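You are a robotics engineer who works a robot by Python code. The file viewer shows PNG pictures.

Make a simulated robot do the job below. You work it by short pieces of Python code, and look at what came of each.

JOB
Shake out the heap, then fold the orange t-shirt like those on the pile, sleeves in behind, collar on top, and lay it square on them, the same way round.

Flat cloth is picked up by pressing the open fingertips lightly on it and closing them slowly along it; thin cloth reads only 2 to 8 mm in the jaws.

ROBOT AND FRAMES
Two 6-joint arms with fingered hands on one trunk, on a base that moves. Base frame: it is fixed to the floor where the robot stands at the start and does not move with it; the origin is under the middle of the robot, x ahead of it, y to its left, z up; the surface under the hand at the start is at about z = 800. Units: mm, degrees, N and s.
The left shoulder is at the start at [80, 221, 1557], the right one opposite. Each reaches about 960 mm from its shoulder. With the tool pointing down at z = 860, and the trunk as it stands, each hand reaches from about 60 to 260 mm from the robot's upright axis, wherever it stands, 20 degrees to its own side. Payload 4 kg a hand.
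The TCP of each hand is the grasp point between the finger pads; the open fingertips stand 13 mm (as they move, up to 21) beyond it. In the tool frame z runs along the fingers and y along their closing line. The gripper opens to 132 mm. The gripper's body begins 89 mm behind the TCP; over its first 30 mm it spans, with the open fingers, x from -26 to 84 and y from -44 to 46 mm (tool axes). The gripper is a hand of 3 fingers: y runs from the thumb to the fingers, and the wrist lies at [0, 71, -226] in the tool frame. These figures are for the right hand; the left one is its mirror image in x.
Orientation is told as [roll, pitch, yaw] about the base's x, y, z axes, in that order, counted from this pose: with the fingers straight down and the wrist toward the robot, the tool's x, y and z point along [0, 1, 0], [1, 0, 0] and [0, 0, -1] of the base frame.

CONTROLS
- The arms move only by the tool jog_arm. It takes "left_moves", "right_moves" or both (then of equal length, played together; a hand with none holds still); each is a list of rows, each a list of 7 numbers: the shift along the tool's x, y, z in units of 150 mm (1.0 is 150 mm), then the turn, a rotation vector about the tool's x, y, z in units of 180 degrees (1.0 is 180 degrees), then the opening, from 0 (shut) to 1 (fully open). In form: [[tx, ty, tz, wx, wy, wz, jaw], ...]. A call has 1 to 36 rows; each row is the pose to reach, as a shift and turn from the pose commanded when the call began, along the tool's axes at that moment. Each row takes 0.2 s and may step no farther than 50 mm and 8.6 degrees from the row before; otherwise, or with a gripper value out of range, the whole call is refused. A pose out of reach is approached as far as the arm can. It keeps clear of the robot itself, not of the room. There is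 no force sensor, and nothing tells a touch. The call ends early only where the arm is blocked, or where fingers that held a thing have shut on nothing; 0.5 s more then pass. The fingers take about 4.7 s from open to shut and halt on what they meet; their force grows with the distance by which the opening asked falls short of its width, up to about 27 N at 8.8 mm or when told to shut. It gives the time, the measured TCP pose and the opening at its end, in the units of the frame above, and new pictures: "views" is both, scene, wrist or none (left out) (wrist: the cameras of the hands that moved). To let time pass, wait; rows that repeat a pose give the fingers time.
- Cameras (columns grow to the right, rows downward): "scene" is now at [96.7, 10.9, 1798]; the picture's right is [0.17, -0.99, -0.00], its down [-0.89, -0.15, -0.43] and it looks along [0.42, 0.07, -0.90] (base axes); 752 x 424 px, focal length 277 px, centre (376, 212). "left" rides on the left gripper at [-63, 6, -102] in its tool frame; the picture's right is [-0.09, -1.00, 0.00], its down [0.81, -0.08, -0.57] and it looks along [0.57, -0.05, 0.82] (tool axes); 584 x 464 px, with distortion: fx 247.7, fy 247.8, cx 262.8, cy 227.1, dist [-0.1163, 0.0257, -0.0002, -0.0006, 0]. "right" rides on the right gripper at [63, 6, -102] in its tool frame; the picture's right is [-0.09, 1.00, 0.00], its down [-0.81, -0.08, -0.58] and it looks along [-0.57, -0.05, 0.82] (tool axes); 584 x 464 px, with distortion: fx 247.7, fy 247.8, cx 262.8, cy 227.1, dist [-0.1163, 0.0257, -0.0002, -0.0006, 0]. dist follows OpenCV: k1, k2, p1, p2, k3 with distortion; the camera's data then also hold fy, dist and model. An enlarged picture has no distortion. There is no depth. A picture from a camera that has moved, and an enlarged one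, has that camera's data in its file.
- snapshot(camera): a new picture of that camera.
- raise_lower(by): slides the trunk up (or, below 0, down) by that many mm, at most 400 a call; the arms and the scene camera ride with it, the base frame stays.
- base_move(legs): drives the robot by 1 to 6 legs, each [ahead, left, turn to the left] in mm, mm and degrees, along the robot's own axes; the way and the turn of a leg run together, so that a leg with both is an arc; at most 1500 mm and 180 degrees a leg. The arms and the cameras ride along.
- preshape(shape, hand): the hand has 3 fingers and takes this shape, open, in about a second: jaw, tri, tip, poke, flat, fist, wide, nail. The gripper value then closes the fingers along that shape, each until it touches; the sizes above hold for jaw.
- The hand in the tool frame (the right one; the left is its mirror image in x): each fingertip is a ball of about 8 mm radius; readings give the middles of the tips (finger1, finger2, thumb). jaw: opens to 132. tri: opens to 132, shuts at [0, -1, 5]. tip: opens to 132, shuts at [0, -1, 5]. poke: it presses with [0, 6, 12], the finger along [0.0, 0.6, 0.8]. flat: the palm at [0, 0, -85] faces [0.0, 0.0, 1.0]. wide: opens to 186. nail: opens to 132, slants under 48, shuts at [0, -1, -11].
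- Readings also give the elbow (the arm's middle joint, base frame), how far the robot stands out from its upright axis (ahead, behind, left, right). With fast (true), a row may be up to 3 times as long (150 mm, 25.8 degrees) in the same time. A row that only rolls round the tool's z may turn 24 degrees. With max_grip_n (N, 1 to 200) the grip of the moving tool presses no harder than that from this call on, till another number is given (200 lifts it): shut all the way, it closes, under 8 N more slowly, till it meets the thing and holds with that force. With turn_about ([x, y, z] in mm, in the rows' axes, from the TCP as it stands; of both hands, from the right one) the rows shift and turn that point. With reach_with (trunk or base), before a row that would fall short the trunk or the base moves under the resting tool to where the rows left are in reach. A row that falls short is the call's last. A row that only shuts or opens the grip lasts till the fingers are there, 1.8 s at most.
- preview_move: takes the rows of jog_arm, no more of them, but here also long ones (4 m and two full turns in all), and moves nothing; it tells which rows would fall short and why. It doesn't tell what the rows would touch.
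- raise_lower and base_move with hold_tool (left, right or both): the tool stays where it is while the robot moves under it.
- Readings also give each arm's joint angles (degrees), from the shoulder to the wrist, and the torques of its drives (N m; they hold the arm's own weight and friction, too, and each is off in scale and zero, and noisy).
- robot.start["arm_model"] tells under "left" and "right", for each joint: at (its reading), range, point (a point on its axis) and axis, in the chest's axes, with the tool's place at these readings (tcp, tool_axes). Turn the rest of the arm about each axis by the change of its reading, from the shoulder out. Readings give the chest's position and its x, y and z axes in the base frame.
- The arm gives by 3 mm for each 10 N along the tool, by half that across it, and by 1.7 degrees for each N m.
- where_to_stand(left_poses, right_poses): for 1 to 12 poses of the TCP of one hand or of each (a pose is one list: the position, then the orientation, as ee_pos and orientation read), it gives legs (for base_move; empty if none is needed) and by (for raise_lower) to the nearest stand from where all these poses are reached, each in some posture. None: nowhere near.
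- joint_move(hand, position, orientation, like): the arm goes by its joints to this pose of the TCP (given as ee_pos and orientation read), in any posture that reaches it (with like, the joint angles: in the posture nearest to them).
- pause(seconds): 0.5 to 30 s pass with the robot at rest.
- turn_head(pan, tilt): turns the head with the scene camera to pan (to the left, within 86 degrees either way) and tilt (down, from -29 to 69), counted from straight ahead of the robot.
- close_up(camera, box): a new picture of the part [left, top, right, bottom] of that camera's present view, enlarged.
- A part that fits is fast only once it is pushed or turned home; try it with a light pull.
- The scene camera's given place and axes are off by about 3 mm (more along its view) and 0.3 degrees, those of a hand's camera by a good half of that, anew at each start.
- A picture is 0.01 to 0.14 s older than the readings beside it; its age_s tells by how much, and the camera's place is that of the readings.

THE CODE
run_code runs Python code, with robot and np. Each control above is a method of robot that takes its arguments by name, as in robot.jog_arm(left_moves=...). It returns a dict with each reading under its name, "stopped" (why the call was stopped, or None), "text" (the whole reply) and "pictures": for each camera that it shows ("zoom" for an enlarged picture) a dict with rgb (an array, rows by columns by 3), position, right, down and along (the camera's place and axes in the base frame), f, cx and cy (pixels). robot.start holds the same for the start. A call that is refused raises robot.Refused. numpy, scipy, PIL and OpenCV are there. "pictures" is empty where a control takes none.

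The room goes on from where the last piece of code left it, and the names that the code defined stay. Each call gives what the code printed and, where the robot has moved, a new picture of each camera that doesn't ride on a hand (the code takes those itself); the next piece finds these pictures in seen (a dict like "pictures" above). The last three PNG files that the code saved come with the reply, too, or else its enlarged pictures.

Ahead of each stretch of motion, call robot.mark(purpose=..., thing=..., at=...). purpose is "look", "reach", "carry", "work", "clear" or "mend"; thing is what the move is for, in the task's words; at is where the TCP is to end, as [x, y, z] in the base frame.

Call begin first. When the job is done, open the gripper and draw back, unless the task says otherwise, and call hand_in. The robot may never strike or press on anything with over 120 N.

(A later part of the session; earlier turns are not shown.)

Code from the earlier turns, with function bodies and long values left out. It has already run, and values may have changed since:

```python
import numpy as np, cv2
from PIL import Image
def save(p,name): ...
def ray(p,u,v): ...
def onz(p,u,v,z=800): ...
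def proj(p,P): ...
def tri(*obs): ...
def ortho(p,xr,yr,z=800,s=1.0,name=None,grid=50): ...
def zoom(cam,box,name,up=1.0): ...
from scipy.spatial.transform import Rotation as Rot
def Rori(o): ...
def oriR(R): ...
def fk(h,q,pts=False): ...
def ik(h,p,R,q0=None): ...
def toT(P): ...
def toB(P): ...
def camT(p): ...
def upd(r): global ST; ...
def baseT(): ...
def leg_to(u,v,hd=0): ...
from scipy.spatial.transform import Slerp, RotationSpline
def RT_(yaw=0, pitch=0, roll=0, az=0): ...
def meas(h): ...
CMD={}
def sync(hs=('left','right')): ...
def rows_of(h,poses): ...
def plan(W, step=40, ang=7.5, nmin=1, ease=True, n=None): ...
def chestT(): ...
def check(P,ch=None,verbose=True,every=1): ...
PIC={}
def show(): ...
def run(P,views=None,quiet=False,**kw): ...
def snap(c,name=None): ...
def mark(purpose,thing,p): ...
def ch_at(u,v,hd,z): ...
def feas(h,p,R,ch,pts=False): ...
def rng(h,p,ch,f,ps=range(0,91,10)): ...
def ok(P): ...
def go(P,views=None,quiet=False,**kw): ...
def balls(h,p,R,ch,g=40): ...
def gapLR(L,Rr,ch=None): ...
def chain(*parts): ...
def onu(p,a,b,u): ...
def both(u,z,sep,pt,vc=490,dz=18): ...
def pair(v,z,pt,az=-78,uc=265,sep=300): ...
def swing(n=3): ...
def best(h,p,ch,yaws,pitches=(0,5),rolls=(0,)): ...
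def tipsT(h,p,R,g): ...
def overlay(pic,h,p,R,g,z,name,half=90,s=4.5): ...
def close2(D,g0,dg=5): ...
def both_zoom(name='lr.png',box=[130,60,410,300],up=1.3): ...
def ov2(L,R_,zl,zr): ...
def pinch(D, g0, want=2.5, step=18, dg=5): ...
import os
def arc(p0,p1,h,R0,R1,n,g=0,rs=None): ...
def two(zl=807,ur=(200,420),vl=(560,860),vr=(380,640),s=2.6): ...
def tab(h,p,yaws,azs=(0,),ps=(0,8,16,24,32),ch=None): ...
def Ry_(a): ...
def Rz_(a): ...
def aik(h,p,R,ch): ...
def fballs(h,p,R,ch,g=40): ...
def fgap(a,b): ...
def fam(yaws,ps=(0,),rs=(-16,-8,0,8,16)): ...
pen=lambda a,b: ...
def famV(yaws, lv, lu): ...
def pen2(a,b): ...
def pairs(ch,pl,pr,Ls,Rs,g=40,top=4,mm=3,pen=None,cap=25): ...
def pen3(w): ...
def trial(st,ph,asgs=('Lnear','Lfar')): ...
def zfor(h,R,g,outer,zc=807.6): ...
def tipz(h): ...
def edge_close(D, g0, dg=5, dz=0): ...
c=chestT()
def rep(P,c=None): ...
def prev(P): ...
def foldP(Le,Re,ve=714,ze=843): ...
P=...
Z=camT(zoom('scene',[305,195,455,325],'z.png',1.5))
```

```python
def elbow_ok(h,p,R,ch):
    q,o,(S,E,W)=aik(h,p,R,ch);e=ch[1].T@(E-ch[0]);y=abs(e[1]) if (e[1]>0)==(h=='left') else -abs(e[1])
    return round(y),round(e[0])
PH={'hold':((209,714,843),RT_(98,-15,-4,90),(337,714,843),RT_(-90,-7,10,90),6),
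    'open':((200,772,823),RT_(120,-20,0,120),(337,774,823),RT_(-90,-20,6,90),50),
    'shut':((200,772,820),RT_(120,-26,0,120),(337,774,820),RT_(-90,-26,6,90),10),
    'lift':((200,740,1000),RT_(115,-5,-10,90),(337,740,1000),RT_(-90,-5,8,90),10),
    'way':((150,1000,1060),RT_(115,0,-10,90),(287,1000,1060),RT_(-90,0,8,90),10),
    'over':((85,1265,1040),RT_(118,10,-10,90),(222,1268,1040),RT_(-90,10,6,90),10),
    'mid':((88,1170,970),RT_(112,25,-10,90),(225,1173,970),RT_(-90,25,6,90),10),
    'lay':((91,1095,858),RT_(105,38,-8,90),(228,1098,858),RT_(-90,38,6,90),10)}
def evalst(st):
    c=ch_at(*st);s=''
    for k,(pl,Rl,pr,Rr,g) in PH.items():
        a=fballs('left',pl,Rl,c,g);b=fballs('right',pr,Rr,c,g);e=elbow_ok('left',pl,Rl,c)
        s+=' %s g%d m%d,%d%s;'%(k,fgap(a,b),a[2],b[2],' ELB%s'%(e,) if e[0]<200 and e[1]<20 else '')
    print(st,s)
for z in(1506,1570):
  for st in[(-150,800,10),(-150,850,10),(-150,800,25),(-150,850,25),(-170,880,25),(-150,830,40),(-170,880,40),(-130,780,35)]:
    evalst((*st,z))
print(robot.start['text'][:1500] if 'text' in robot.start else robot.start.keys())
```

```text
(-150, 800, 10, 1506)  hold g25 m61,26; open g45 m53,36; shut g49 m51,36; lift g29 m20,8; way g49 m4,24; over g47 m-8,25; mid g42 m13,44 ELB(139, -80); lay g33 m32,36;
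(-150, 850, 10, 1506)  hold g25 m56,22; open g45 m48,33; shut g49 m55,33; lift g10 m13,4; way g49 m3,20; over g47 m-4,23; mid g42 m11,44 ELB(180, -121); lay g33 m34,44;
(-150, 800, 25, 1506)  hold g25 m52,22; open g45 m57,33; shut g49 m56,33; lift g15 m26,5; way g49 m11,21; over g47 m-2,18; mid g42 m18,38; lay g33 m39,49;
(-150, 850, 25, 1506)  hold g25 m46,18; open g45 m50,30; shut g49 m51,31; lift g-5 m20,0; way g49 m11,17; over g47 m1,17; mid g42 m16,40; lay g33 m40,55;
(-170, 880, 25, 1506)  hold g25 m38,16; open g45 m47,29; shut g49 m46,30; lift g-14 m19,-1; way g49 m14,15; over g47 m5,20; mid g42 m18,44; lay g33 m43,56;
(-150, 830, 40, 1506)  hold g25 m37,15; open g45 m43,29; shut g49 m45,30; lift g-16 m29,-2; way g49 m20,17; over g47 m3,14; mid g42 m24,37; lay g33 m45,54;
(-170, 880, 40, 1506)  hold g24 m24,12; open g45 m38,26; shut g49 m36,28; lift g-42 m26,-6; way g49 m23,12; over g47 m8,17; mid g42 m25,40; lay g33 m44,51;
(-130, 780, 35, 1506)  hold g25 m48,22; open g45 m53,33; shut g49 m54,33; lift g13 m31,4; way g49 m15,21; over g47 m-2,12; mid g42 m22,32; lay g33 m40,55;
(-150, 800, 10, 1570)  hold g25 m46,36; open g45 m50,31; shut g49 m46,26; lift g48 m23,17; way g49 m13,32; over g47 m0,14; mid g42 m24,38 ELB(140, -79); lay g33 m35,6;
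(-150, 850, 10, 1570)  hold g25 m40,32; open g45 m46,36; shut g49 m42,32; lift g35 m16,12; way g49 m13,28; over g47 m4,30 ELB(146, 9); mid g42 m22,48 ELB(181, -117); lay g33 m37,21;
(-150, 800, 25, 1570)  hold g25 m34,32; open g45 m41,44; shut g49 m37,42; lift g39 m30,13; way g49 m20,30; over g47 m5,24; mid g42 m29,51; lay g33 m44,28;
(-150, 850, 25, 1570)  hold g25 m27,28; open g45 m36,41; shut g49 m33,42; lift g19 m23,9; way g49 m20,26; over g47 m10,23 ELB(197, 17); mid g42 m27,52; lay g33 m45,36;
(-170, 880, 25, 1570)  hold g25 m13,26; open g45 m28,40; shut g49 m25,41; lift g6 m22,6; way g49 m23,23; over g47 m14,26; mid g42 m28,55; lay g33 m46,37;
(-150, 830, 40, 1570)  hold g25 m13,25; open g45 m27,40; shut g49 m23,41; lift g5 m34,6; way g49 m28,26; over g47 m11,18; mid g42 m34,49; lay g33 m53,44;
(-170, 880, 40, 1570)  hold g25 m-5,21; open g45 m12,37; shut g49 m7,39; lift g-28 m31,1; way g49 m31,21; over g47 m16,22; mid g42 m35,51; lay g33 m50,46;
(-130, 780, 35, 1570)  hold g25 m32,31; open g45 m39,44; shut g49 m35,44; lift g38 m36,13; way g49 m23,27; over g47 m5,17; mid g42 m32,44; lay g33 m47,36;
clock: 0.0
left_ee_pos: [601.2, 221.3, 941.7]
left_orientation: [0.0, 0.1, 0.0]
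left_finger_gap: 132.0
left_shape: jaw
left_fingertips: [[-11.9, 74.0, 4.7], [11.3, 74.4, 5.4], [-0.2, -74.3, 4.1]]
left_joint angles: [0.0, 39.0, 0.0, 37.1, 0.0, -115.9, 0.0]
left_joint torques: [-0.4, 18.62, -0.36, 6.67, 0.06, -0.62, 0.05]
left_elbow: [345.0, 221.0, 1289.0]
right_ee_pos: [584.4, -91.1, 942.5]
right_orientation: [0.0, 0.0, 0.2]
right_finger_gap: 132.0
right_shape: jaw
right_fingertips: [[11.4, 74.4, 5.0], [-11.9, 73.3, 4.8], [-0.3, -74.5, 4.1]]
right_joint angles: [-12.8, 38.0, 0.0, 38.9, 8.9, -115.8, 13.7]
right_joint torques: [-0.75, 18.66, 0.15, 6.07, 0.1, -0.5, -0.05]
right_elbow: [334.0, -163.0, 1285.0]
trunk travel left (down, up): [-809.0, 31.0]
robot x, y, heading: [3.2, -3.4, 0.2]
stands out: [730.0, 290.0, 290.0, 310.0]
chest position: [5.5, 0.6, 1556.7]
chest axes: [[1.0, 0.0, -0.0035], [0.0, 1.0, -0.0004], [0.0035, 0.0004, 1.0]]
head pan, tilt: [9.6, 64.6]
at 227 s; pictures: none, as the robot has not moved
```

```python
PH['lift']=((190,830,990),RT_(115,-5,-10,90),(327,830,990),RT_(-90,-5,8,90),10)
PH['over']=((85,1262,1030),RT_(118,15,-6,90),(222,1265,1030),RT_(-90,10,8,90),10)
for z in(1506,1540,1570):
  for st in[(-170,850,22),(-190,860,22),(-190,880,25),(-200,850,30),(-210,880,15)]:
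    evalst((*st,z))
print([ (k,aik('left',v[0],v[1],ch_at(-190,860,22,1540))[0].round()) for k,v in PH.items()])
```

```text
(-170, 850, 22, 1506)  hold g25 m44,19; open g45 m53,31; shut g49 m51,31; lift g37 m31,10; way g49 m12,18; over g41 m4,22; mid g42 m17,43; lay g33 m40,50;
(-190, 860, 22, 1506)  hold g25 m39,19; open g45 m49,31; shut g49 m47,31; lift g33 m31,10; way g49 m15,17; over g41 m6,24; mid g42 m19,45; lay g33 m43,49;
(-190, 880, 25, 1506)  hold g25 m33,17; open g45 m44,29; shut g49 m43,30; lift g22 m30,7; way g49 m17,14; over g41 m8,23; mid g42 m20,45; lay g33 m45,53;
(-200, 850, 30, 1506)  hold g25 m30,18; open g45 m42,30; shut g49 m40,31; lift g28 m36,8; way g49 m21,16; over g41 m7,22; mid g42 m24,44; lay g33 m45,52;
(-210, 880, 15, 1506)  hold g25 m38,21; open g45 m48,32; shut g49 m46,33; lift g32 m28,10; way g49 m14,17; over g41 m8,29; mid g42 m18,49; lay g33 m43,42;
(-170, 850, 22, 1540)  hold g25 m35,24; open g45 m44,37; shut g49 m41,38; lift g48 m34,15; way g49 m16,22; over g41 m10,25; mid g42 m22,49; lay g33 m45,41;
(-190, 860, 22, 1540)  hold g25 m28,24; open g45 m39,37; shut g49 m37,38; lift g44 m34,14; way g49 m19,21; over g41 m11,27; mid g42 m24,51; lay g33 m48,39;
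(-190, 880, 25, 1540)  hold g25 m21,22; open g45 m34,35; shut g49 m32,36; lift g34 m33,12; way g49 m21,19; over g41 m14,26; mid g42 m25,51; lay g33 m49,44;
(-200, 850, 30, 1540)  hold g25 m17,23; open g45 m32,36; shut g49 m29,37; lift g40 m39,13; way g49 m25,20; over g41 m12,26; mid g42 m29,50; lay g33 m51,43;
(-210, 880, 15, 1540)  hold g25 m27,26; open g45 m38,37; shut g49 m36,34; lift g44 m31,14; way g49 m18,21; over g41 m13,32 ELB(199, 12); mid g42 m23,55; lay g33 m47,31;
(-170, 850, 22, 1570)  hold g25 m24,29; open g45 m34,42; shut g49 m31,39; lift g48 m36,19; way g49 m21,26; over g41 m14,28; mid g42 m28,55; lay g33 m47,30;
(-190, 860, 22, 1570)  hold g25 m16,29; open g45 m29,39; shut g49 m25,35; lift g48 m37,18; way g49 m23,25; over g41 m16,31; mid g42 m29,55; lay g33 m50,28;
(-190, 880, 25, 1570)  hold g25 m2,27; open g45 m23,40; shut g49 m19,39; lift g47 m35,16; way g49 m25,23; over g41 m18,29; mid g42 m30,57; lay g33 m48,34;
(-200, 850, 30, 1570)  hold g25 m-1,28; open g45 m19,41; shut g49 m15,39; lift g48 m42,17; way g49 m29,24; over g41 m17,29; mid g42 m34,56; lay g33 m55,32;
(-210, 880, 15, 1570)  hold g25 m14,31; open g45 m28,27; shut g49 m25,23; lift g48 m33,18; way g49 m23,24; over g41 m18,36 ELB(197, 6); mid g42 m28,49; lay g33 m46,18;
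[('hold', array([-55.,  18.,   0.,  51.,  61., -44.,  94.])), ('open', array([-53.,   6.,   0.,  62.,  66., -27., 101.])), ('shut', array([-52.,   5.,   0.,  59.,  86., -28.,  81.])), ('lift', array([-51.,  -2.,   0., 104.,  25., -60., 137.])), ('way', array([-28., -12.,   0., 127.,  33., -83., 123.])), ('over', array([  14.,  -13.,    0.,  125.,   32., -103.,   87.])), ('mid', array([-12., -24.,   0., 122.,  17., -78.,  95.])), ('lay', array([-41., -17.,   0.,  97.,  -4., -63., 120.]))]
at 227 s; pictures: none, as the robot has not moved
```

```python
b0=baseT();b1=np.array([-190,860,22.])
for s in np.linspace(0,1,6):
    b=b0+(b1-b0)*s;cc=ch_at(*b,1506)
    a=fballs('left',*CMD['left'][:2],cc,6);bb=fballs('right',*CMD['right'][:2],cc,6)
    print(b.round(),round(fgap(a,bb)),round(a[2]),round(bb[2]),elbow_ok('left',*CMD['left'][:2],cc),elbow_ok('right',*CMD['right'][:2],cc))
mark('work','hem of the orange t-shirt',(272,714,842))
old=dict(CMD)
r=robot.base_move(legs=[leg_to(*b1)],hold_tool='both');upd(r);print(r['stopped'],r['text'][:200]);sync();show()
print([(h,(CMD[h][0]-old[h][0]).round(1)) for h in old])
```

```text
[-127.  626.   -9.] 25 38 24 (198, -48) (85, 240)
[-140.  673.   -3.] 25 47 37 (235, -12) (139, 224)
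[-152.  720.    4.] 25 54 35 (237, 39) (181, 203)
[-165.  767.   10.] 25 60 30 (211, 87) (213, 179)
[-177.  813.   16.] 25 53 25 (166, 126) (234, 159)
[-190.  860.   22.] 25 39 20 (107, 153) (251, 143)
None clock: 232.4
left_ee_pos: [393.5, 497.0, 842.3]
left_orientation: [-1.8, 15.4, 117.0]
left_finger_gap: 5.7
left_shape: jaw
left_fingertips: [[-12.2, 6.8, 4.0], [12.4, 7.8, 4.5], [-0.5, -6.0, 2.4]]
lef
left [207.5 700.2 842.3] cmd-meas [0. 0. 0.] gap 5.7 tips [[-12.2, 6.8, 4.0], [12.4, 7.8, 4.5], [-0.5, -6.0, 2.4]] q [-55.6, 14.8, 0.0, 62.6, 54.4, -47.7, 103.4] tq [-0.77, 12.45, -0.81, 7.65, 0.63, 0.01, 0.08]
right [334.7 696.5 843. ] cmd-meas [0. 0. 0.] gap 5.1 tips [[12.4, 7.1, 4.0], [-12.6, 7.8, 3.9], [0.2, -5.6, 0.5]] q [23.8, 4.7, 0.0, 81.3, 32.9, -95.4, 92.0] tq [-0.05, 9.02, 0.58, 6.0, 0.25, 0.04, -0.08]
base [-186.3  859.5   20.2] chest z 1505.8 t 232.4
[('left', array([ -1.5, -13.8,  -0.7])), ('right', array([ -2.3, -17.5,   0. ]))]
at 233 s; pictures: scene
```

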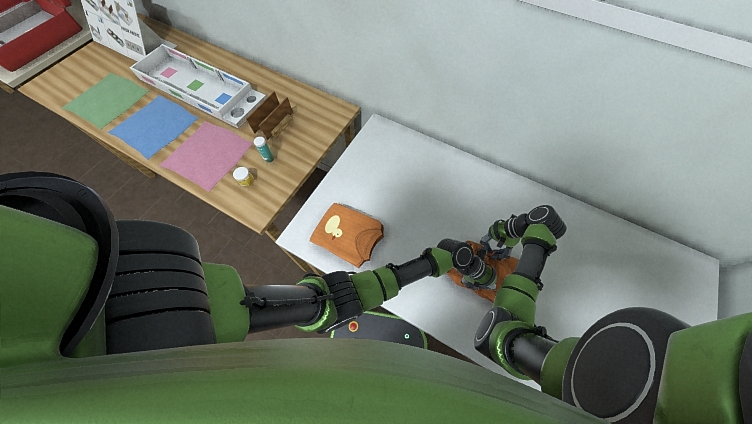

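```python
ZP4=camT(zoom('scene',[298,192,398,277],'zs.png',1.3))
ortho(ZP4,(20,300),(1000,1320),z=826,s=3,name='o2.png',grid=20)
PIC['left']=snap('left');PIC['right']=snap('right')
ortho(PIC['left'],(140,400),(560,860),z=808,s=2.6,name='a.png',grid=20)
ortho(PIC['right'],(140,400),(560,860),z=808,s=2.6,name='b.png',grid=20)
Image.fromarray(np.hstack([np.array(Image.open('a.png')),np.array(Image.open('b.png'))])).save('ab.png');os.remove('a.png');os.remove('b.png')
Z=camT(zoom('scene',[430,225,550,315],'z.png',1.3))
os.remove('zs.png')
```

```text
at 238 s; pictures: o2.png, ab.png, z.png
```

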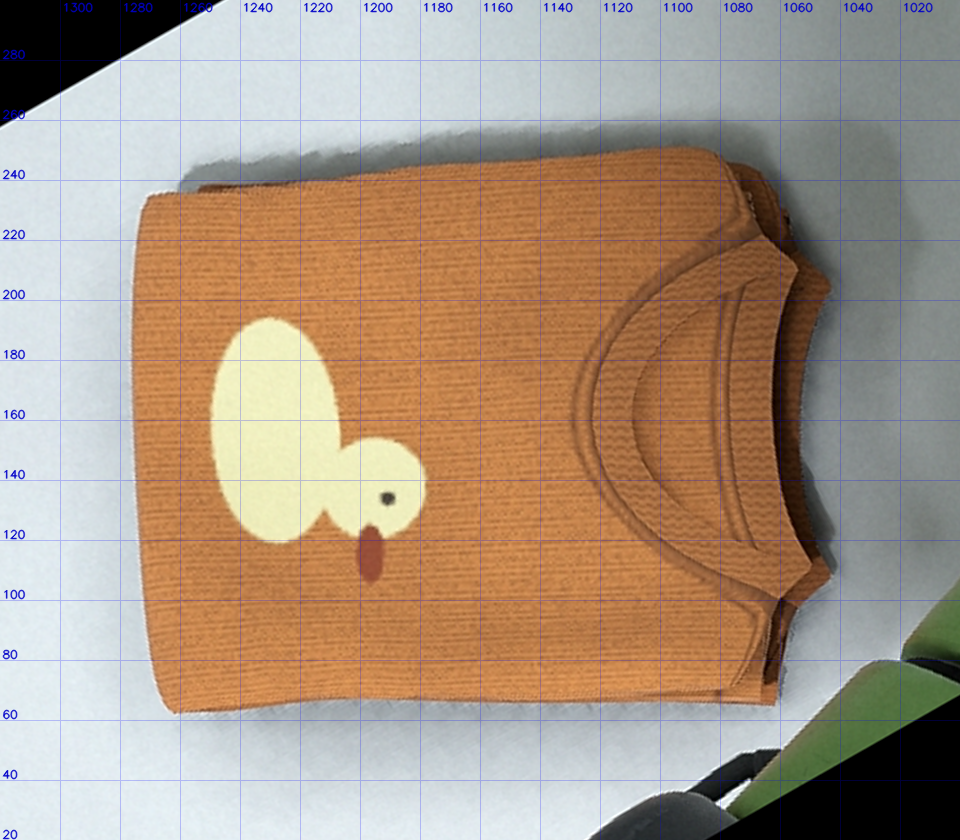

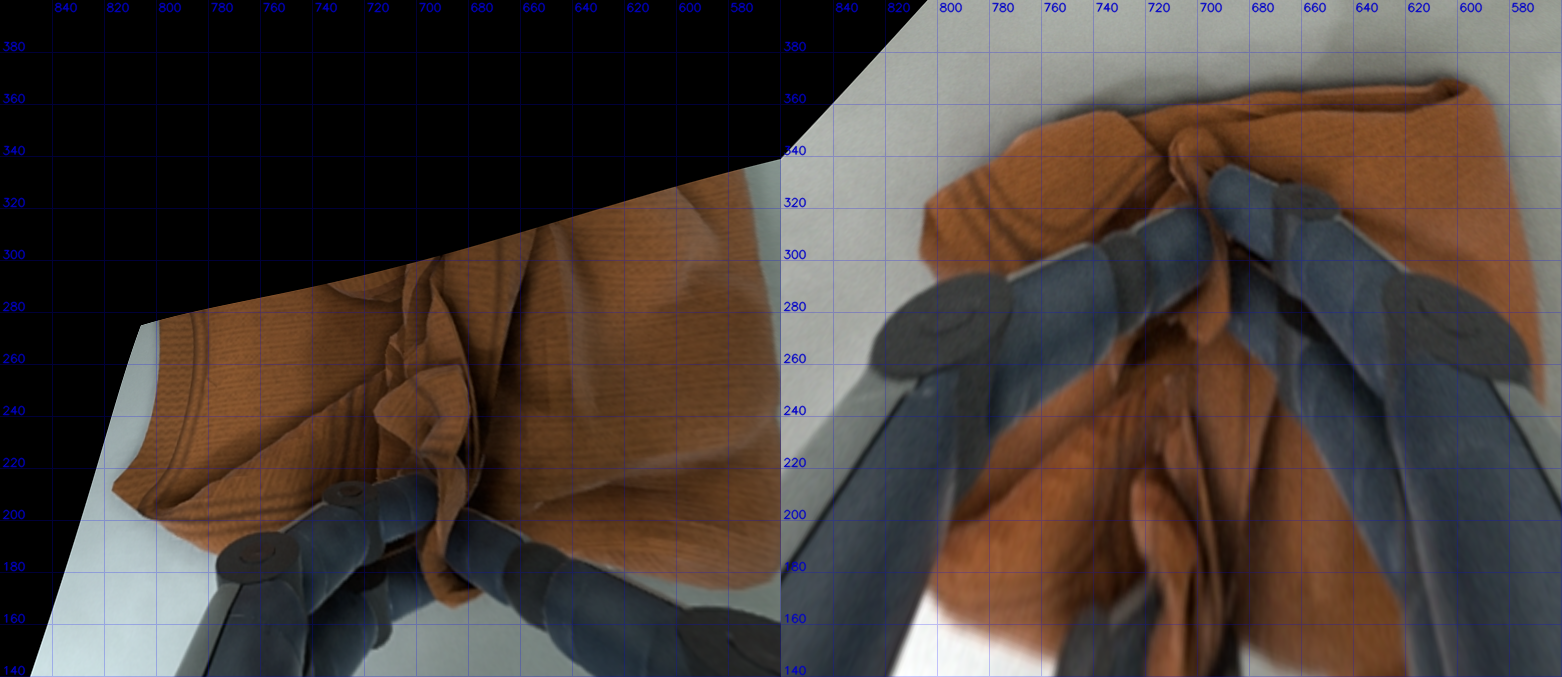

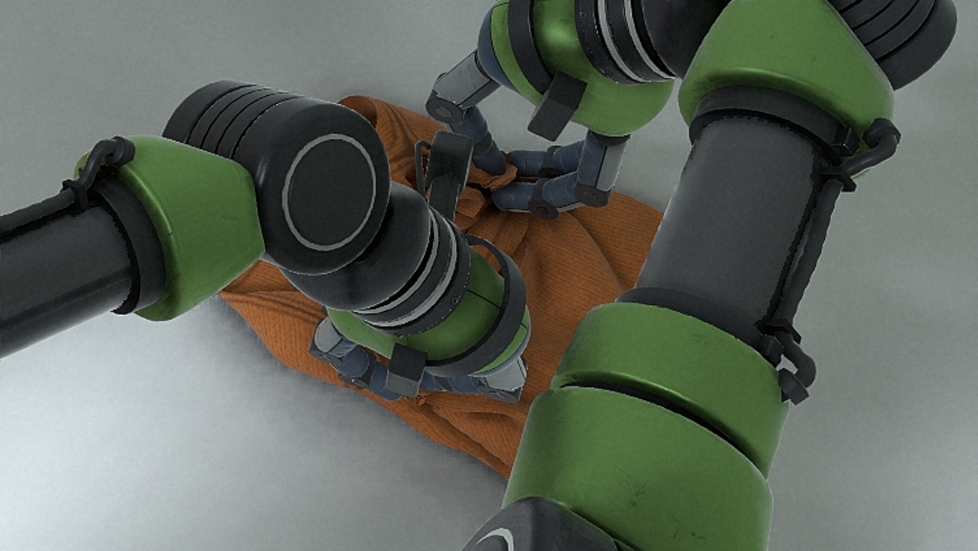

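```python
def raypt(pic,P): 
    return pic['position'],np.array(P,float)-pic['position']
def tri2(*rays):
    A=np.zeros((3,3));b=np.zeros(3)
    for o,d in rays:
        d=d/np.linalg.norm(d);M=np.eye(3)-np.outer(d,d);A+=M;b+=M@o
    x=np.linalg.solve(A,b);return x.round(1),[round(float(np.linalg.norm(np.cross(x-o,d/np.linalg.norm(d)))),1) for o,d in rays]
print(PIC['right']['position'],PIC['left']['position'])
q=onz(Z,345/1.3,100/1.3,808);print(q)
print('far corner',tri2(raypt(Z,[q[0],q[1],808]),raypt(PIC['right'],(322,804,808))))
q=onz(Z,220/1.3,294/1.3,808);print(q)
print('near neck tip',tri2(raypt(Z,[q[0],q[1],808]),raypt(PIC['left'],(212,817,808))))
ZR=camT(zoom('right',[90,90,330,330],'zr.png',1.5))
ZL=camT(zoom('left',[20,60,330,300],'zl.png',1.5))
```

```text
[414.45828061 699.92375558 933.2       ] [264.82219293 740.1921211  941.8       ]
[343.01608159 781.90103642 808.        ]
far corner (array([335.3, 785.9, 827.4]), [2.1, 2.1])
[202.33732307 799.74863169 808.        ]
near neck tip (array([207.8, 806.9, 812.4]), [9.5, 9.5])
at 243 s; pictures: zr.png, zl.png
```

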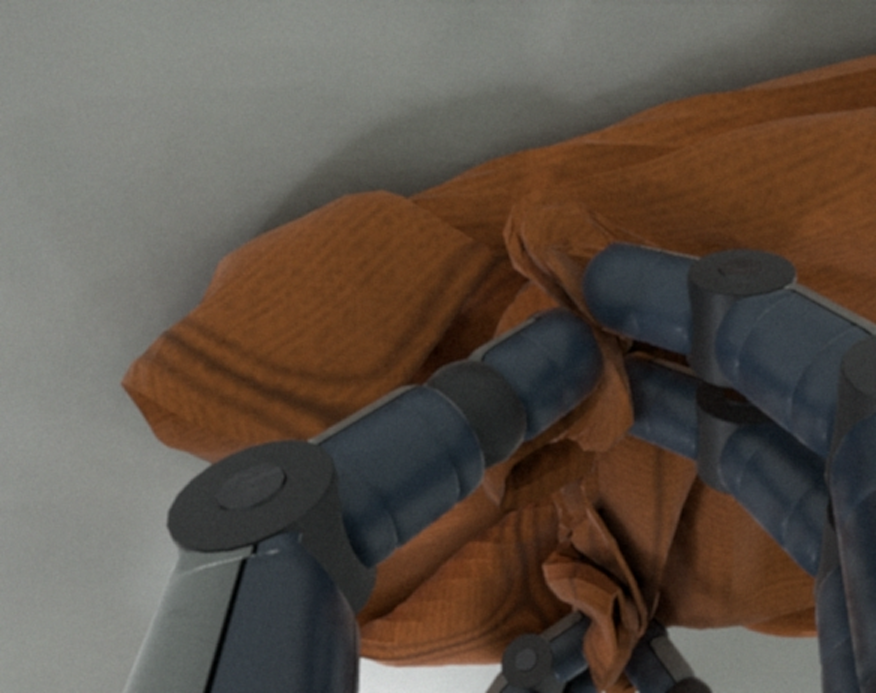

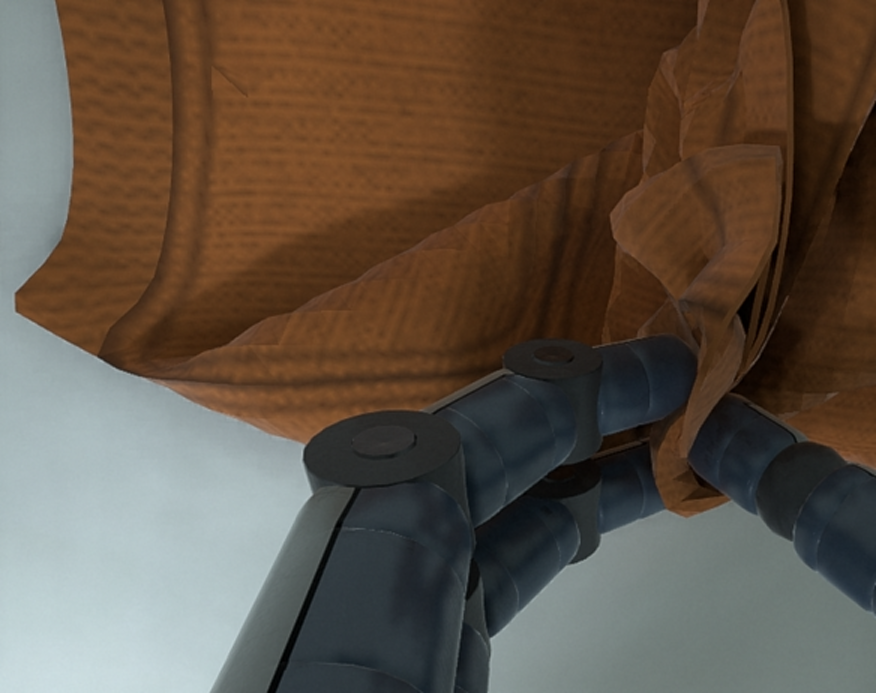

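```python
def at_tip(h,R,g,which,xyz):
    t=tipsT(h,np.zeros(3),R,g);o=t[2] if which=='thumb' else (t[0]+t[1])/2
    return np.array(xyz,float)-o
mark('work','hem of the orange t-shirt',(271,750,844))
RL1=RT_(116,-8,0,116);RR1=RT_(-90,-6,8,90)
P1=plan({'left':[((208,728,849),RT_(106,-11,-2,100),0),((208,750,842),RL1,0)],'right':[((335,728,850),RT_(-90,-6,9,90),0),((335,752,845),RR1,0)]},step=16)
gs=[13,20,27,34,41,48,52]
RL2=RT_(120,-8,0,120)
SL=Slerp([0,1],Rot.from_matrix([RL1,RL2]))
P2={'left':[(at_tip('left',SL(i/6).as_matrix(),g,'thumb',(213,741+i*.3,839)),SL(i/6).as_matrix(),g) for i,g in enumerate(gs)],
    'right':[(at_tip('right',RR1,g,'fingers',(334,742+i*.3,841.5)),RR1,g) for i,g in enumerate(gs)]}
print(P2['left'][0][0],P2['left'][-1][0],P2['right'][0][0],P2['right'][-1][0])
P=chain(P1,P2);rep(P)
go(P,views='both')
def two(zl=808,ur=(140,400),vr=(580,860),s=2.8):
    ortho(PIC['left'],ur,vr,z=zl,s=s,name='a.png',grid=20)
    ortho(PIC['right'],ur,vr,z=zl,s=s,name='b.png',grid=20)
    Image.fromarray(np.hstack([np.array(Image.open('a.png')),np.array(Image.open('b.png'))])).save('ab.png');os.remove('a.png');os.remove('b.png')
two(812)
both_zoom('lr.png',[100,50,430,310],1.3)
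Z=camT(zoom('scene',[430,225,550,315],'z.png',1.3))
```

```text
[206.0707459  755.2070763  840.81780652] [195.441476   773.21225568 838.10393105] [334.58666699 757.24000024 844.88204295] [334.44446756 778.43335067 842.85035927]
n 11 gap [25, 26, 28, 29, 31, 33, 35, 37, 40, 42, 44]
 marginL [43, 47, 43, 37, 38, 37, 36, 36, 35, 34, 33]
 marginR [20, 21, 23, 24, 24, 25, 25, 26, 26, 26, 26]
left [194.3 774.1 838.8] cmd-meas [ 1.2 -0.8 -0.7] gap 50.7 tips [[-11.8, 34.0, 5.1], [11.5, 33.8, 5.7], [0.0, -34.6, 4.0]] q [-55.2, 4.8, 0.0, 77.7, 28.6, -41.1, 140.4] tq [-0.47, 9.59, -0.78, 8.55, 0.36, 0.37, -0.05]
right [333.8 779.3 843.5] cmd-meas [ 0.6 -0.8 -0.6] gap 51.3 tips [[11.4, 34.1, 5.2], [-12.3, 33.3, 5.6], [0.5, -35.3, 4.1]] q [12.5, 4.1, 0.0, 82.2, 34.7, -88.9, 98.9] tq [-0.81, 9.11, 0.02, 6.84, 0.43, 0.06, 0.01]
base [-186.2  859.4   20.2] chest z 1505.8 t 246.0
at 246 s; pictures: scene, ab.png, lr.png, z.png
```

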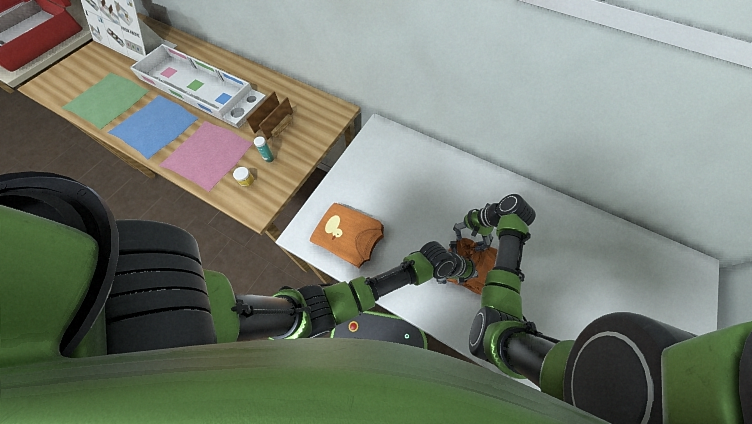

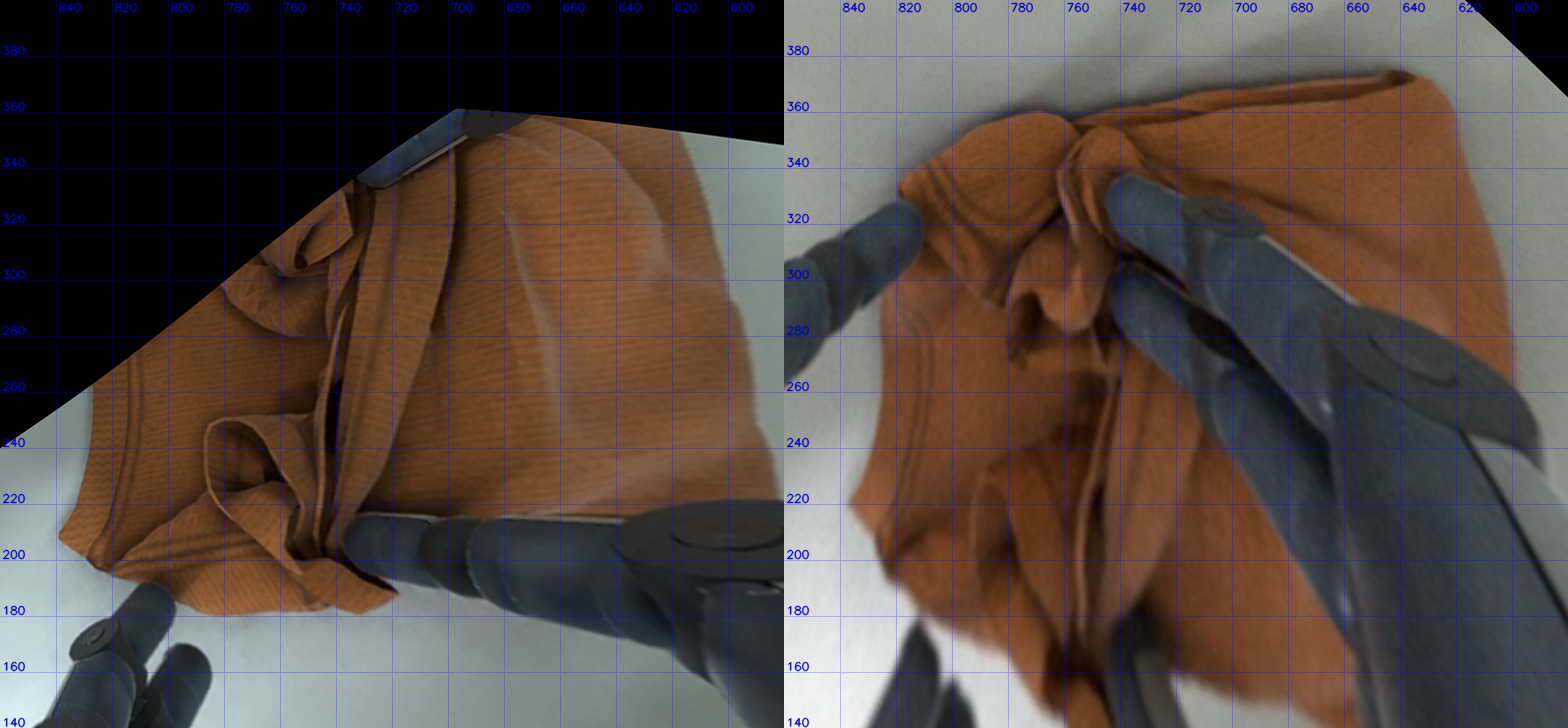

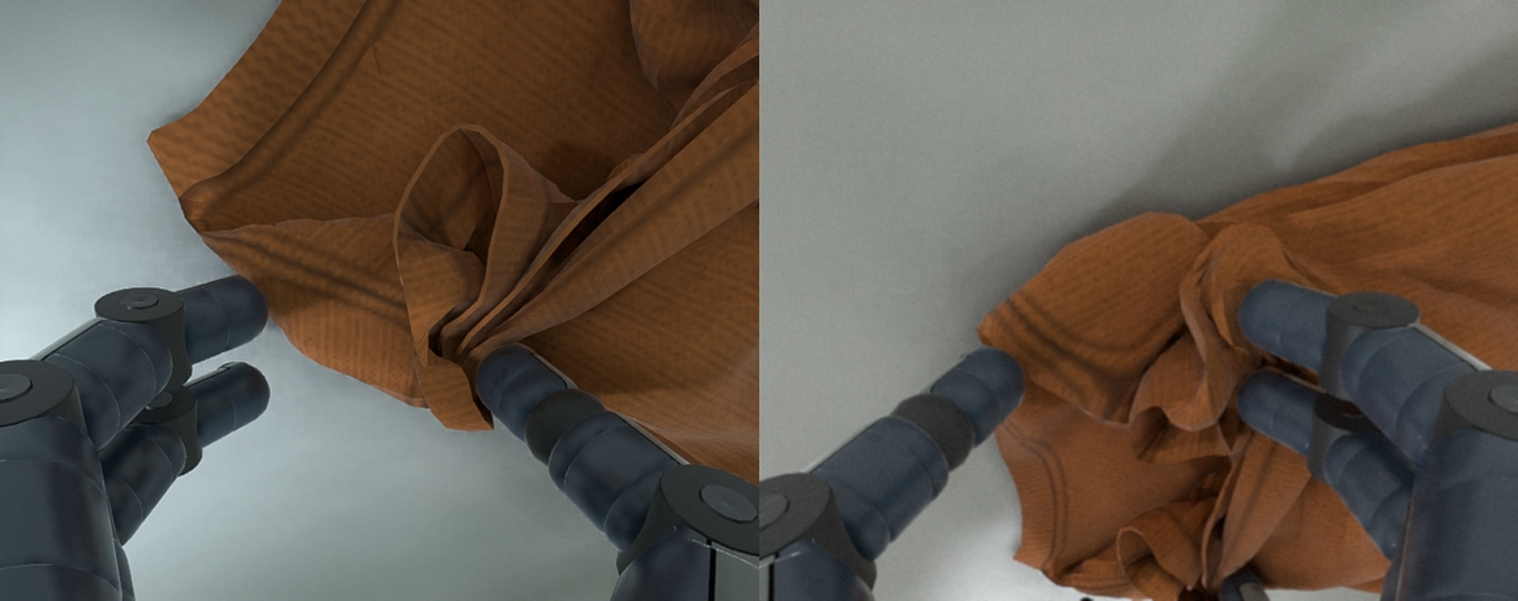

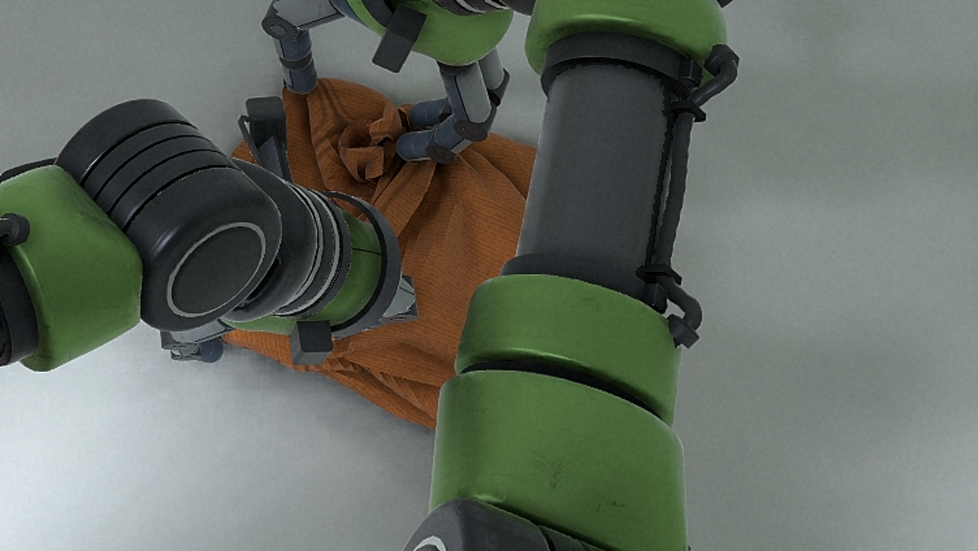

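```python
c=chestT()
def line(h,p,ys,ths,phi,c,g=44):
    for y in ys:
        s=''
        for th in ths:
            R=RT_(y,th,phi,90);b=fballs(h,p,R,c,g);s+=' | %d: m%d %s'%(th,b[2],b[3][[4,5,6]].round().astype(int).tolist())
        print(h,y,s)
line('left',(197,762,822),(135,150,165,180,30,0),(-35,-25,-15,0),-15,c)
line('right',(345,762,822),(-135,-150,-165,180,-30,0),(-35,-25,-15,0),15,c)
for yl in(150,165,180,0):
  for yr in(-150,180,-30,0):
    print(yl,yr,[round(fgap(fballs('left',(197,762,822),RT_(yl,tl,-15,90),c,44),fballs('right',(345,762,822),RT_(yr,tr,15,90),c,44))) for tl,tr in((-30,-30),(-30,-15),(-20,-20),(-20,-5),(0,0))])
```

```text
left 135  | -35: m45 [111, -24, 76] | -25: m50 [76, -15, 105] | -15: m17 [23, -15, 155] | 0: m-1 [-16, -28, -174]
left 150  | -35: m45 [119, -12, 80] | -25: m0 [21, -6, 173] | -15: m24 [-24, -16, -147] | 0: m30 [-38, -32, -141]
left 165  | -35: m49 [-88, -1, -60] | -25: m47 [-45, -14, -109] | -15: m42 [-46, -25, -114] | 0: m37 [-51, -40, -118]
left 180  | -35: m48 [-55, -14, -81] | -25: m44 [-51, -26, -91] | -15: m40 [-52, -37, -96] | 0: m35 [-56, -51, -101]
left 30  | -35: m33 [57, -82, 23] | -25: m33 [48, -81, 35] | -15: m33 [40, -82, 46] | 0: m31 [28, -84, 60]
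left 0  | -35: m27 [39, -87, 6] | -25: m25 [31, -89, 17] | -15: m23 [25, -92, 26] | 0: m20 [16, -94, 38]
right -135  | -35: m14 [-11, -70, 157] | -25: m20 [-1, -68, 152] | -15: m26 [10, -67, 146] | 0: m35 [28, -67, 136]
right -150  | -35: m-2 [-21, -67, 175] | -25: m2 [-11, -65, 170] | -15: m7 [0, -63, 164] | 0: m17 [18, -62, 154]
right -165  | -35: m5 [-32, -68, -167] | -25: m0 [-23, -65, -171] | -15: m-4 [-12, -62, -176] | 0: m-2 [6, -59, 174]
right 180  | -35: m23 [-43, -71, -149] | -25: m19 [-33, -68, -153] | -15: m14 [-23, -64, -157] | 0: m6 [-6, -60, -165]
right -30  | -35: m-4 [8, -108, 63] | -25: m6 [13, -109, 56] | -15: m2 [18, -113, 50] | 0: m0 [26, -115, 39]
right 0  | -35: m-13 [-4, -122, 36] | -25: m-6 [0, -119, 29] | -15: m-1 [3, -116, 21] | 0: m-3 [9, -119, 10]
150 -150 [38, 37, 38, 37, 25]
150 180 [37, 36, 37, 35, 15]
150 -30 [60, 55, 61, 55, 61]
150 0 [40, 37, 40, 37, 40]
165 -150 [31, 32, 31, 32, 16]
165 180 [29, 30, 29, 29, 6]
165 -30 [47, 42, 48, 43, 48]
165 0 [30, 29, 30, 29, 30]
180 -150 [31, 35, 31, 35, 6]
180 180 [26, 25, 27, 26, -3]
180 -30 [37, 35, 38, 35, 40]
180 0 [25, 27, 26, 27, 26]
0 -150 [-16, 24, -25, 13, -49]
0 180 [-42, -3, -50, -13, -65]
0 -30 [32, 32, 34, 33, -4]
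0 0 [26, 26, 27, 27, 5]
at 246 s; pictures: none, as the robot has not moved
```

```python
mark('reach','folded orange t-shirt',(267,782,823))
RL3=RT_(122,-16,0,122);RR3=RT_(-90,-17,6,90)
gL3,gR3=66,70
pL3=at_tip('left',RL3,gL3,'thumb',(216,744,830.5));pR3=at_tip('right',RR3,gR3,'fingers',(335,744,833))
print([t.round(1) for t in tipsT('left',pL3,RL3,gL3)],[t.round(1) for t in tipsT('right',pR3,RR3,gR3)])
RLm=RT_(121,-8,0,121);RRm=RT_(-90,-6,7,90)
A={'left':[(at_tip('left',RLm,g,'thumb',(214,743,839)),RLm,g) for g in(57,62,66)],
   'right':[(at_tip('right',RRm,g,'fingers',(334,744,841)),RRm,g) for g in(58,64,70)]}
def tilt_rows(h,which,y,t0,t1,roll,az,g,a,b,n):
    out=[]
    for i in range(1,n+1):
        s=i/n;R=RT_(y,t0+(t1-t0)*s,roll,az);out.append((at_tip(h,R,g,which,np.array(a)+(np.array(b)-np.array(a))*s),R,g))
    return out
B={'left':tilt_rows('left','thumb',122,-8,-16,0,122,gL3,(214,743,839),(216,744,830.5),3),'right':tilt_rows('right','fingers',-90,-6,-17,6,90,gR3,(334,744,841),(335,744,833),3)}
P=chain(A,B);rep(P)
go(P,views='both');print(tipz('left'),tipz('right'))
both_zoom('lr.png',[80,50,450,330],1.3)
Z=camT(zoom('scene',[420,220,540,310],'z.png',1.3))
```

```text
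[array([163.6, 805.2, 806.6]), array([183.9, 817.9, 806.6]), array([216. , 744. , 830.5])] [array([346.9, 743.8, 831.8]), array([323.1, 744.2, 834.2]), array([333.8, 827.7, 808.5])]
n 6 gap [43, 44, 45, 46, 47, 48]
 marginL [31, 32, 32, 34, 39, 46]
 marginR [27, 28, 28, 30, 31, 32]
left [192.5 781.3 825.2] cmd-meas [ 1.6 -2.2 -2.4] gap 64.8 tips [[-12.2, 40.5, 5.7], [12.4, 40.0, 5.0], [0.5, -41.4, 3.6]] q [-53.2, 1.0, 0.0, 76.9, 41.6, -31.7, 128.3] tq [-0.1, 7.04, -0.31, 6.4, 0.02, 0.16, 0.1]
right [333.7 789.  827.4] cmd-meas [ 1.1 -2.1 -2.3] gap 68.7 tips [[11.8, 42.8, 5.7], [-11.7, 42.5, 5.5], [0.3, -42.8, 4.3]] q [4.7, 5.1, 0.0, 79.1, 23.7, -83.4, 105.0] tq [-0.44, 8.93, 0.29, 5.75, 0.04, 0.09, -0.07]
base [-186.2  859.4   20.2] chest z 1506.0 t 247.8
[808.7, 809.5, 833.0] [833.3, 835.8, 810.8]
at 248 s; pictures: scene, lr.png, z.png
```

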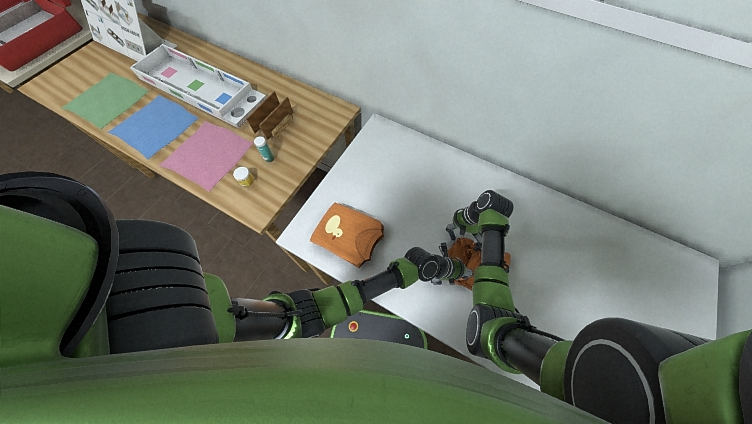

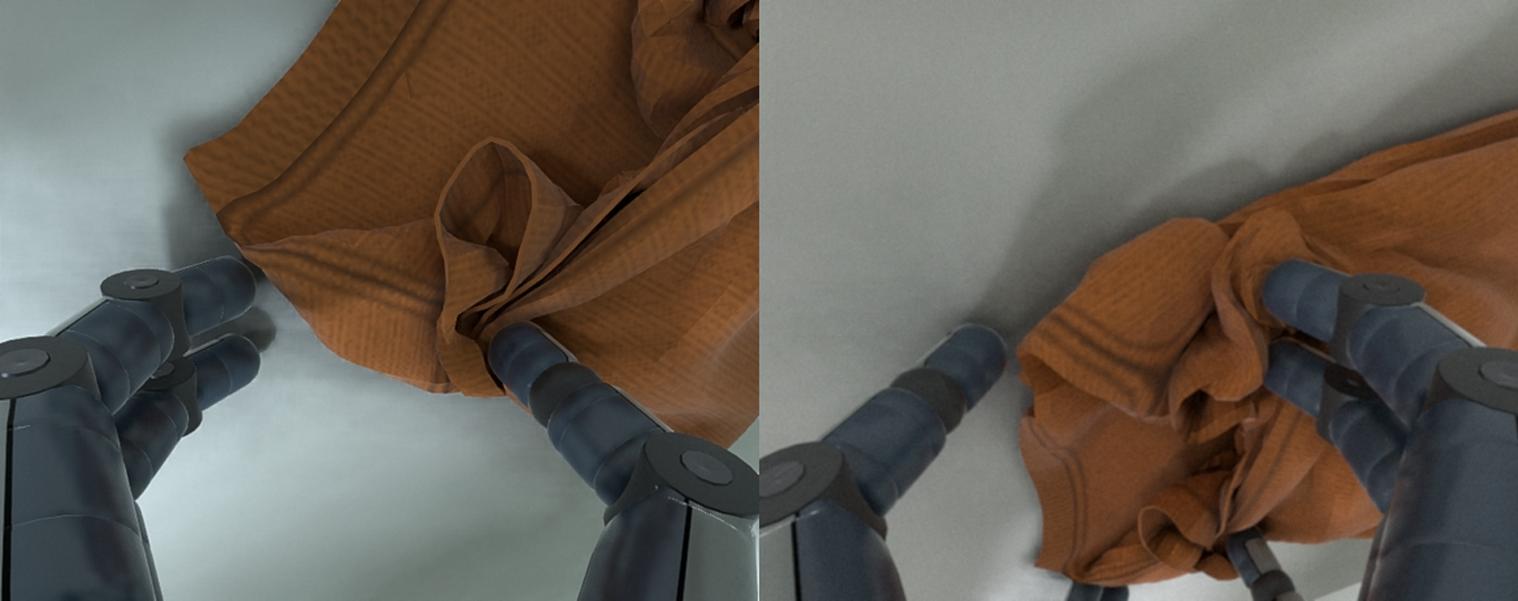

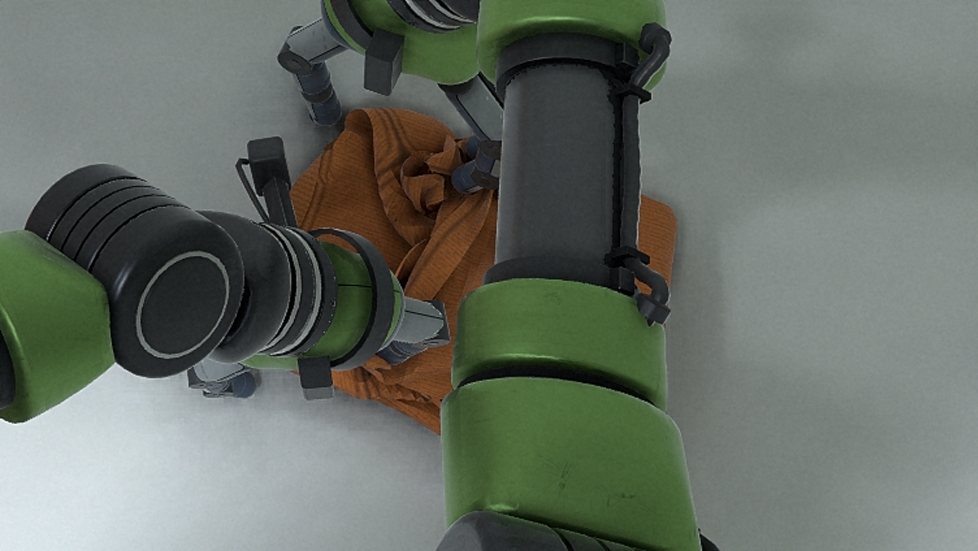

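```python
def pinch_row(h,yaw,roll,az,outer,g,dz,uv_in,zo):
    # pose with the outer tip at height zo, the inner one dz higher and over uv_in
    D=g+17;th=-np.degrees(np.arcsin(dz/D));R=RT_(yaw,th,roll,az)
    inner='thumb' if outer=='fingers' else 'fingers'
    p=at_tip(h,R,g,inner,(*uv_in,zo+dz));return (p,R,g)
dL=np.array([np.cos(np.radians(122)),np.sin(np.radians(122))])
A={'left':[pinch_row('left',122,0,122,'fingers',g,dz,np.array([216,744])+dL*a,807.5) for g,dz,a in[(62,19,0),(57,16.5,1.5),(52,15.5,3),(47,15,4.5),(42,15,6)]],
   'right':[pinch_row('right',-90,6,90,'thumb',g,dz,(335,744+a),808.5) for g,dz,a in[(66,21,0),(61,19,2),(56,18,4),(51,17.5,6),(46,17,8)]]}
go(A,views='wrist');print(tipz('left'),tipz('right'))
both_zoom('lr.png',[80,50,450,330],1.3)
```

```text
left [196.2 776.1 820.5] cmd-meas [ 0.7 -1.6 -1.7] gap 43.2 tips [[-11.4, 27.6, 5.8], [11.9, 27.2, 5.5], [-0.1, -33.4, 3.6]] q [-53.8, 2.6, 0.0, 74.8, 39.8, -31.5, 130.1] tq [-0.49, 8.02, -0.86, 6.55, 0.24, 0.16, -0.01]
right [333.8 784.5 823. ] cmd-meas [ 1.3 -1.  -1.1] gap 45.6 tips [[12.0, 31.7, 5.0], [-12.0, 33.2, 6.3], [-0.4, -30.7, 3.9]] q [6.1, 4.7, 0.0, 78.9, 25.2, -83.0, 103.1] tq [-0.23, 8.45, 0.13, 5.96, 0.35, -0.08, -0.04]
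base [-186.2  859.4   20.2] chest z 1505.9 t 249.6
[807.9, 808.3, 825.5] [825.5, 827.0, 811.1]
at 250 s; pictures: scene, lr.png
```

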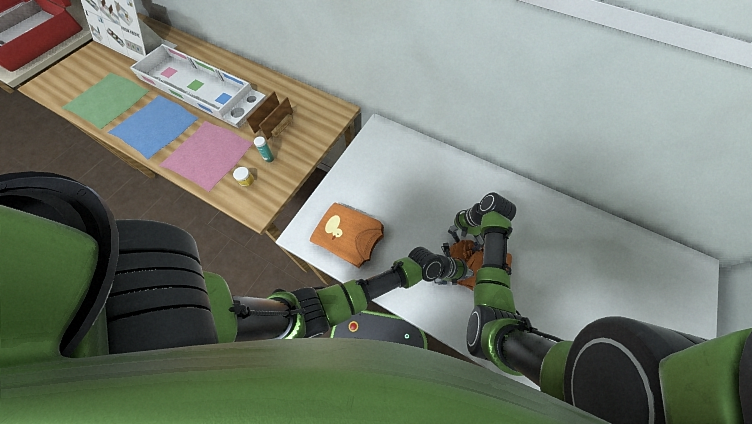

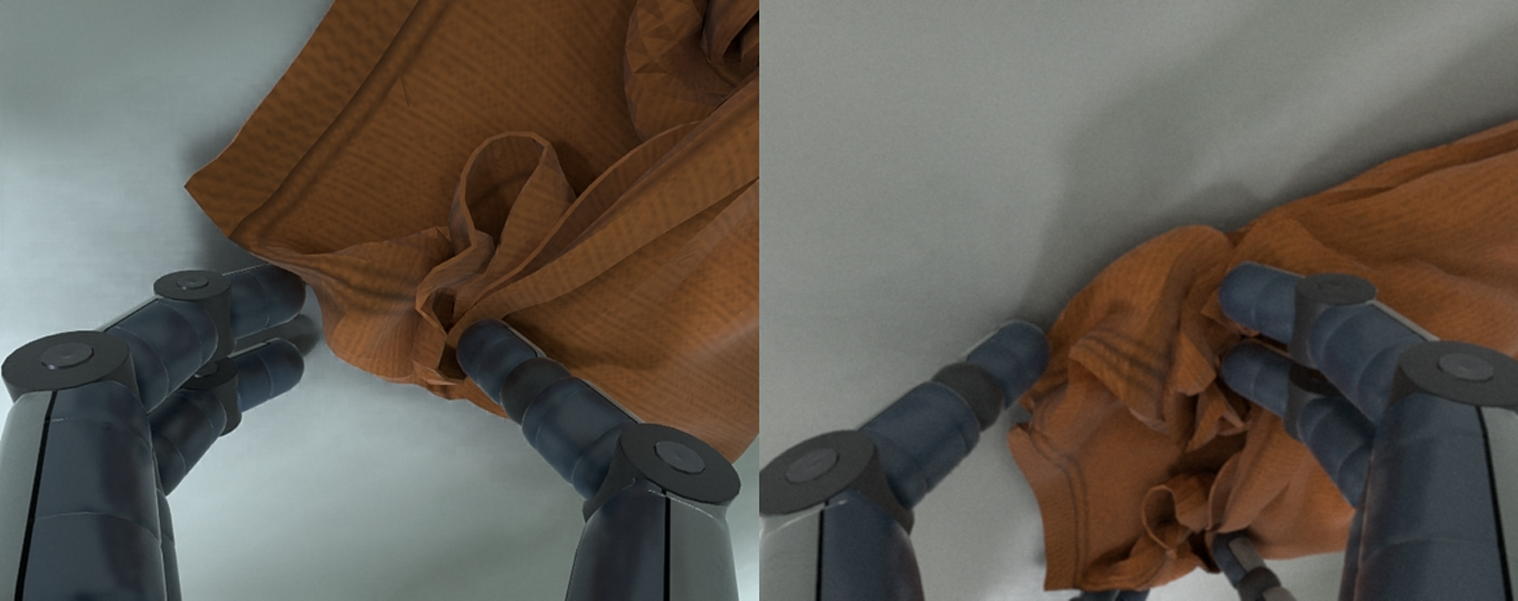

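```python
A={'left':[pinch_row('left',122,0,122,'fingers',max(g,12),dz,np.array([216,744])+dL*a,807.5)[:2]+(g,) for g,dz,a in[(37,14.5,7),(32,14,8),(27,13.5,9),(22,13,10),(17,12.5,11),(12,12,12),(7,12,12),(2,12,12),(0,12,12),(0,12,12)]],
   'right':[pinch_row('right',-90,6,90,'thumb',max(g,13),dz,(335,744+a),808.5)[:2]+(g,) for g,dz,a in[(41,16,9.5),(36,15.5,11),(31,15,12.5),(25,14,14),(19,13,15.5),(13,12.5,17),(7,12.5,17),(2,12.5,17),(0,12.5,17),(0,12.5,17)]]}
rep(A)
go(A,views='wrist');print(tipz('left'),tipz('right'))
both_zoom('lr.png',[80,50,450,330],1.3)
Z=camT(zoom('scene',[420,220,540,310],'z.png',1.3))
```

```text
n 10 gap [44, 44, 44, 45, 46, 47, 47, 47, 47, 47]
 marginL [46, 48, 51, 50, 50, 49, 49, 49, 49, 49]
 marginR [32, 32, 32, 32, 32, 33, 33, 33, 33, 33]
left [200.5 768.7 817.6] cmd-meas [ 1.1 -1.6 -0.6] gap 8.7 tips [[-11.9, 6.7, 3.0], [11.9, 5.2, 3.1], [-0.7, -7.9, 0.6]] q [-52.4, 0.8, 0.0, 72.0, 66.3, -25.2, 104.1] tq [-0.26, 7.45, -1.16, 7.06, 0.39, -0.07, 0.09]
right [333.9 778.3 820.9] cmd-meas [ 1.3 -1.8 -1.5] gap 7.8 tips [[11.5, 7.4, 3.6], [-12.0, 10.1, 3.9], [-0.5, -6.0, 1.9]] q [2.0, 6.3, 0.0, 76.2, 16.5, -83.0, 108.0] tq [-0.58, 9.29, 0.27, 6.09, 0.17, 0.15, -0.11]
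base [-186.2  859.4   20.2] chest z 1505.8 t 253.5
[812.1, 812.6, 820.3] [819.5, 822.8, 816.7]
at 254 s; pictures: scene, lr.png, z.png
```

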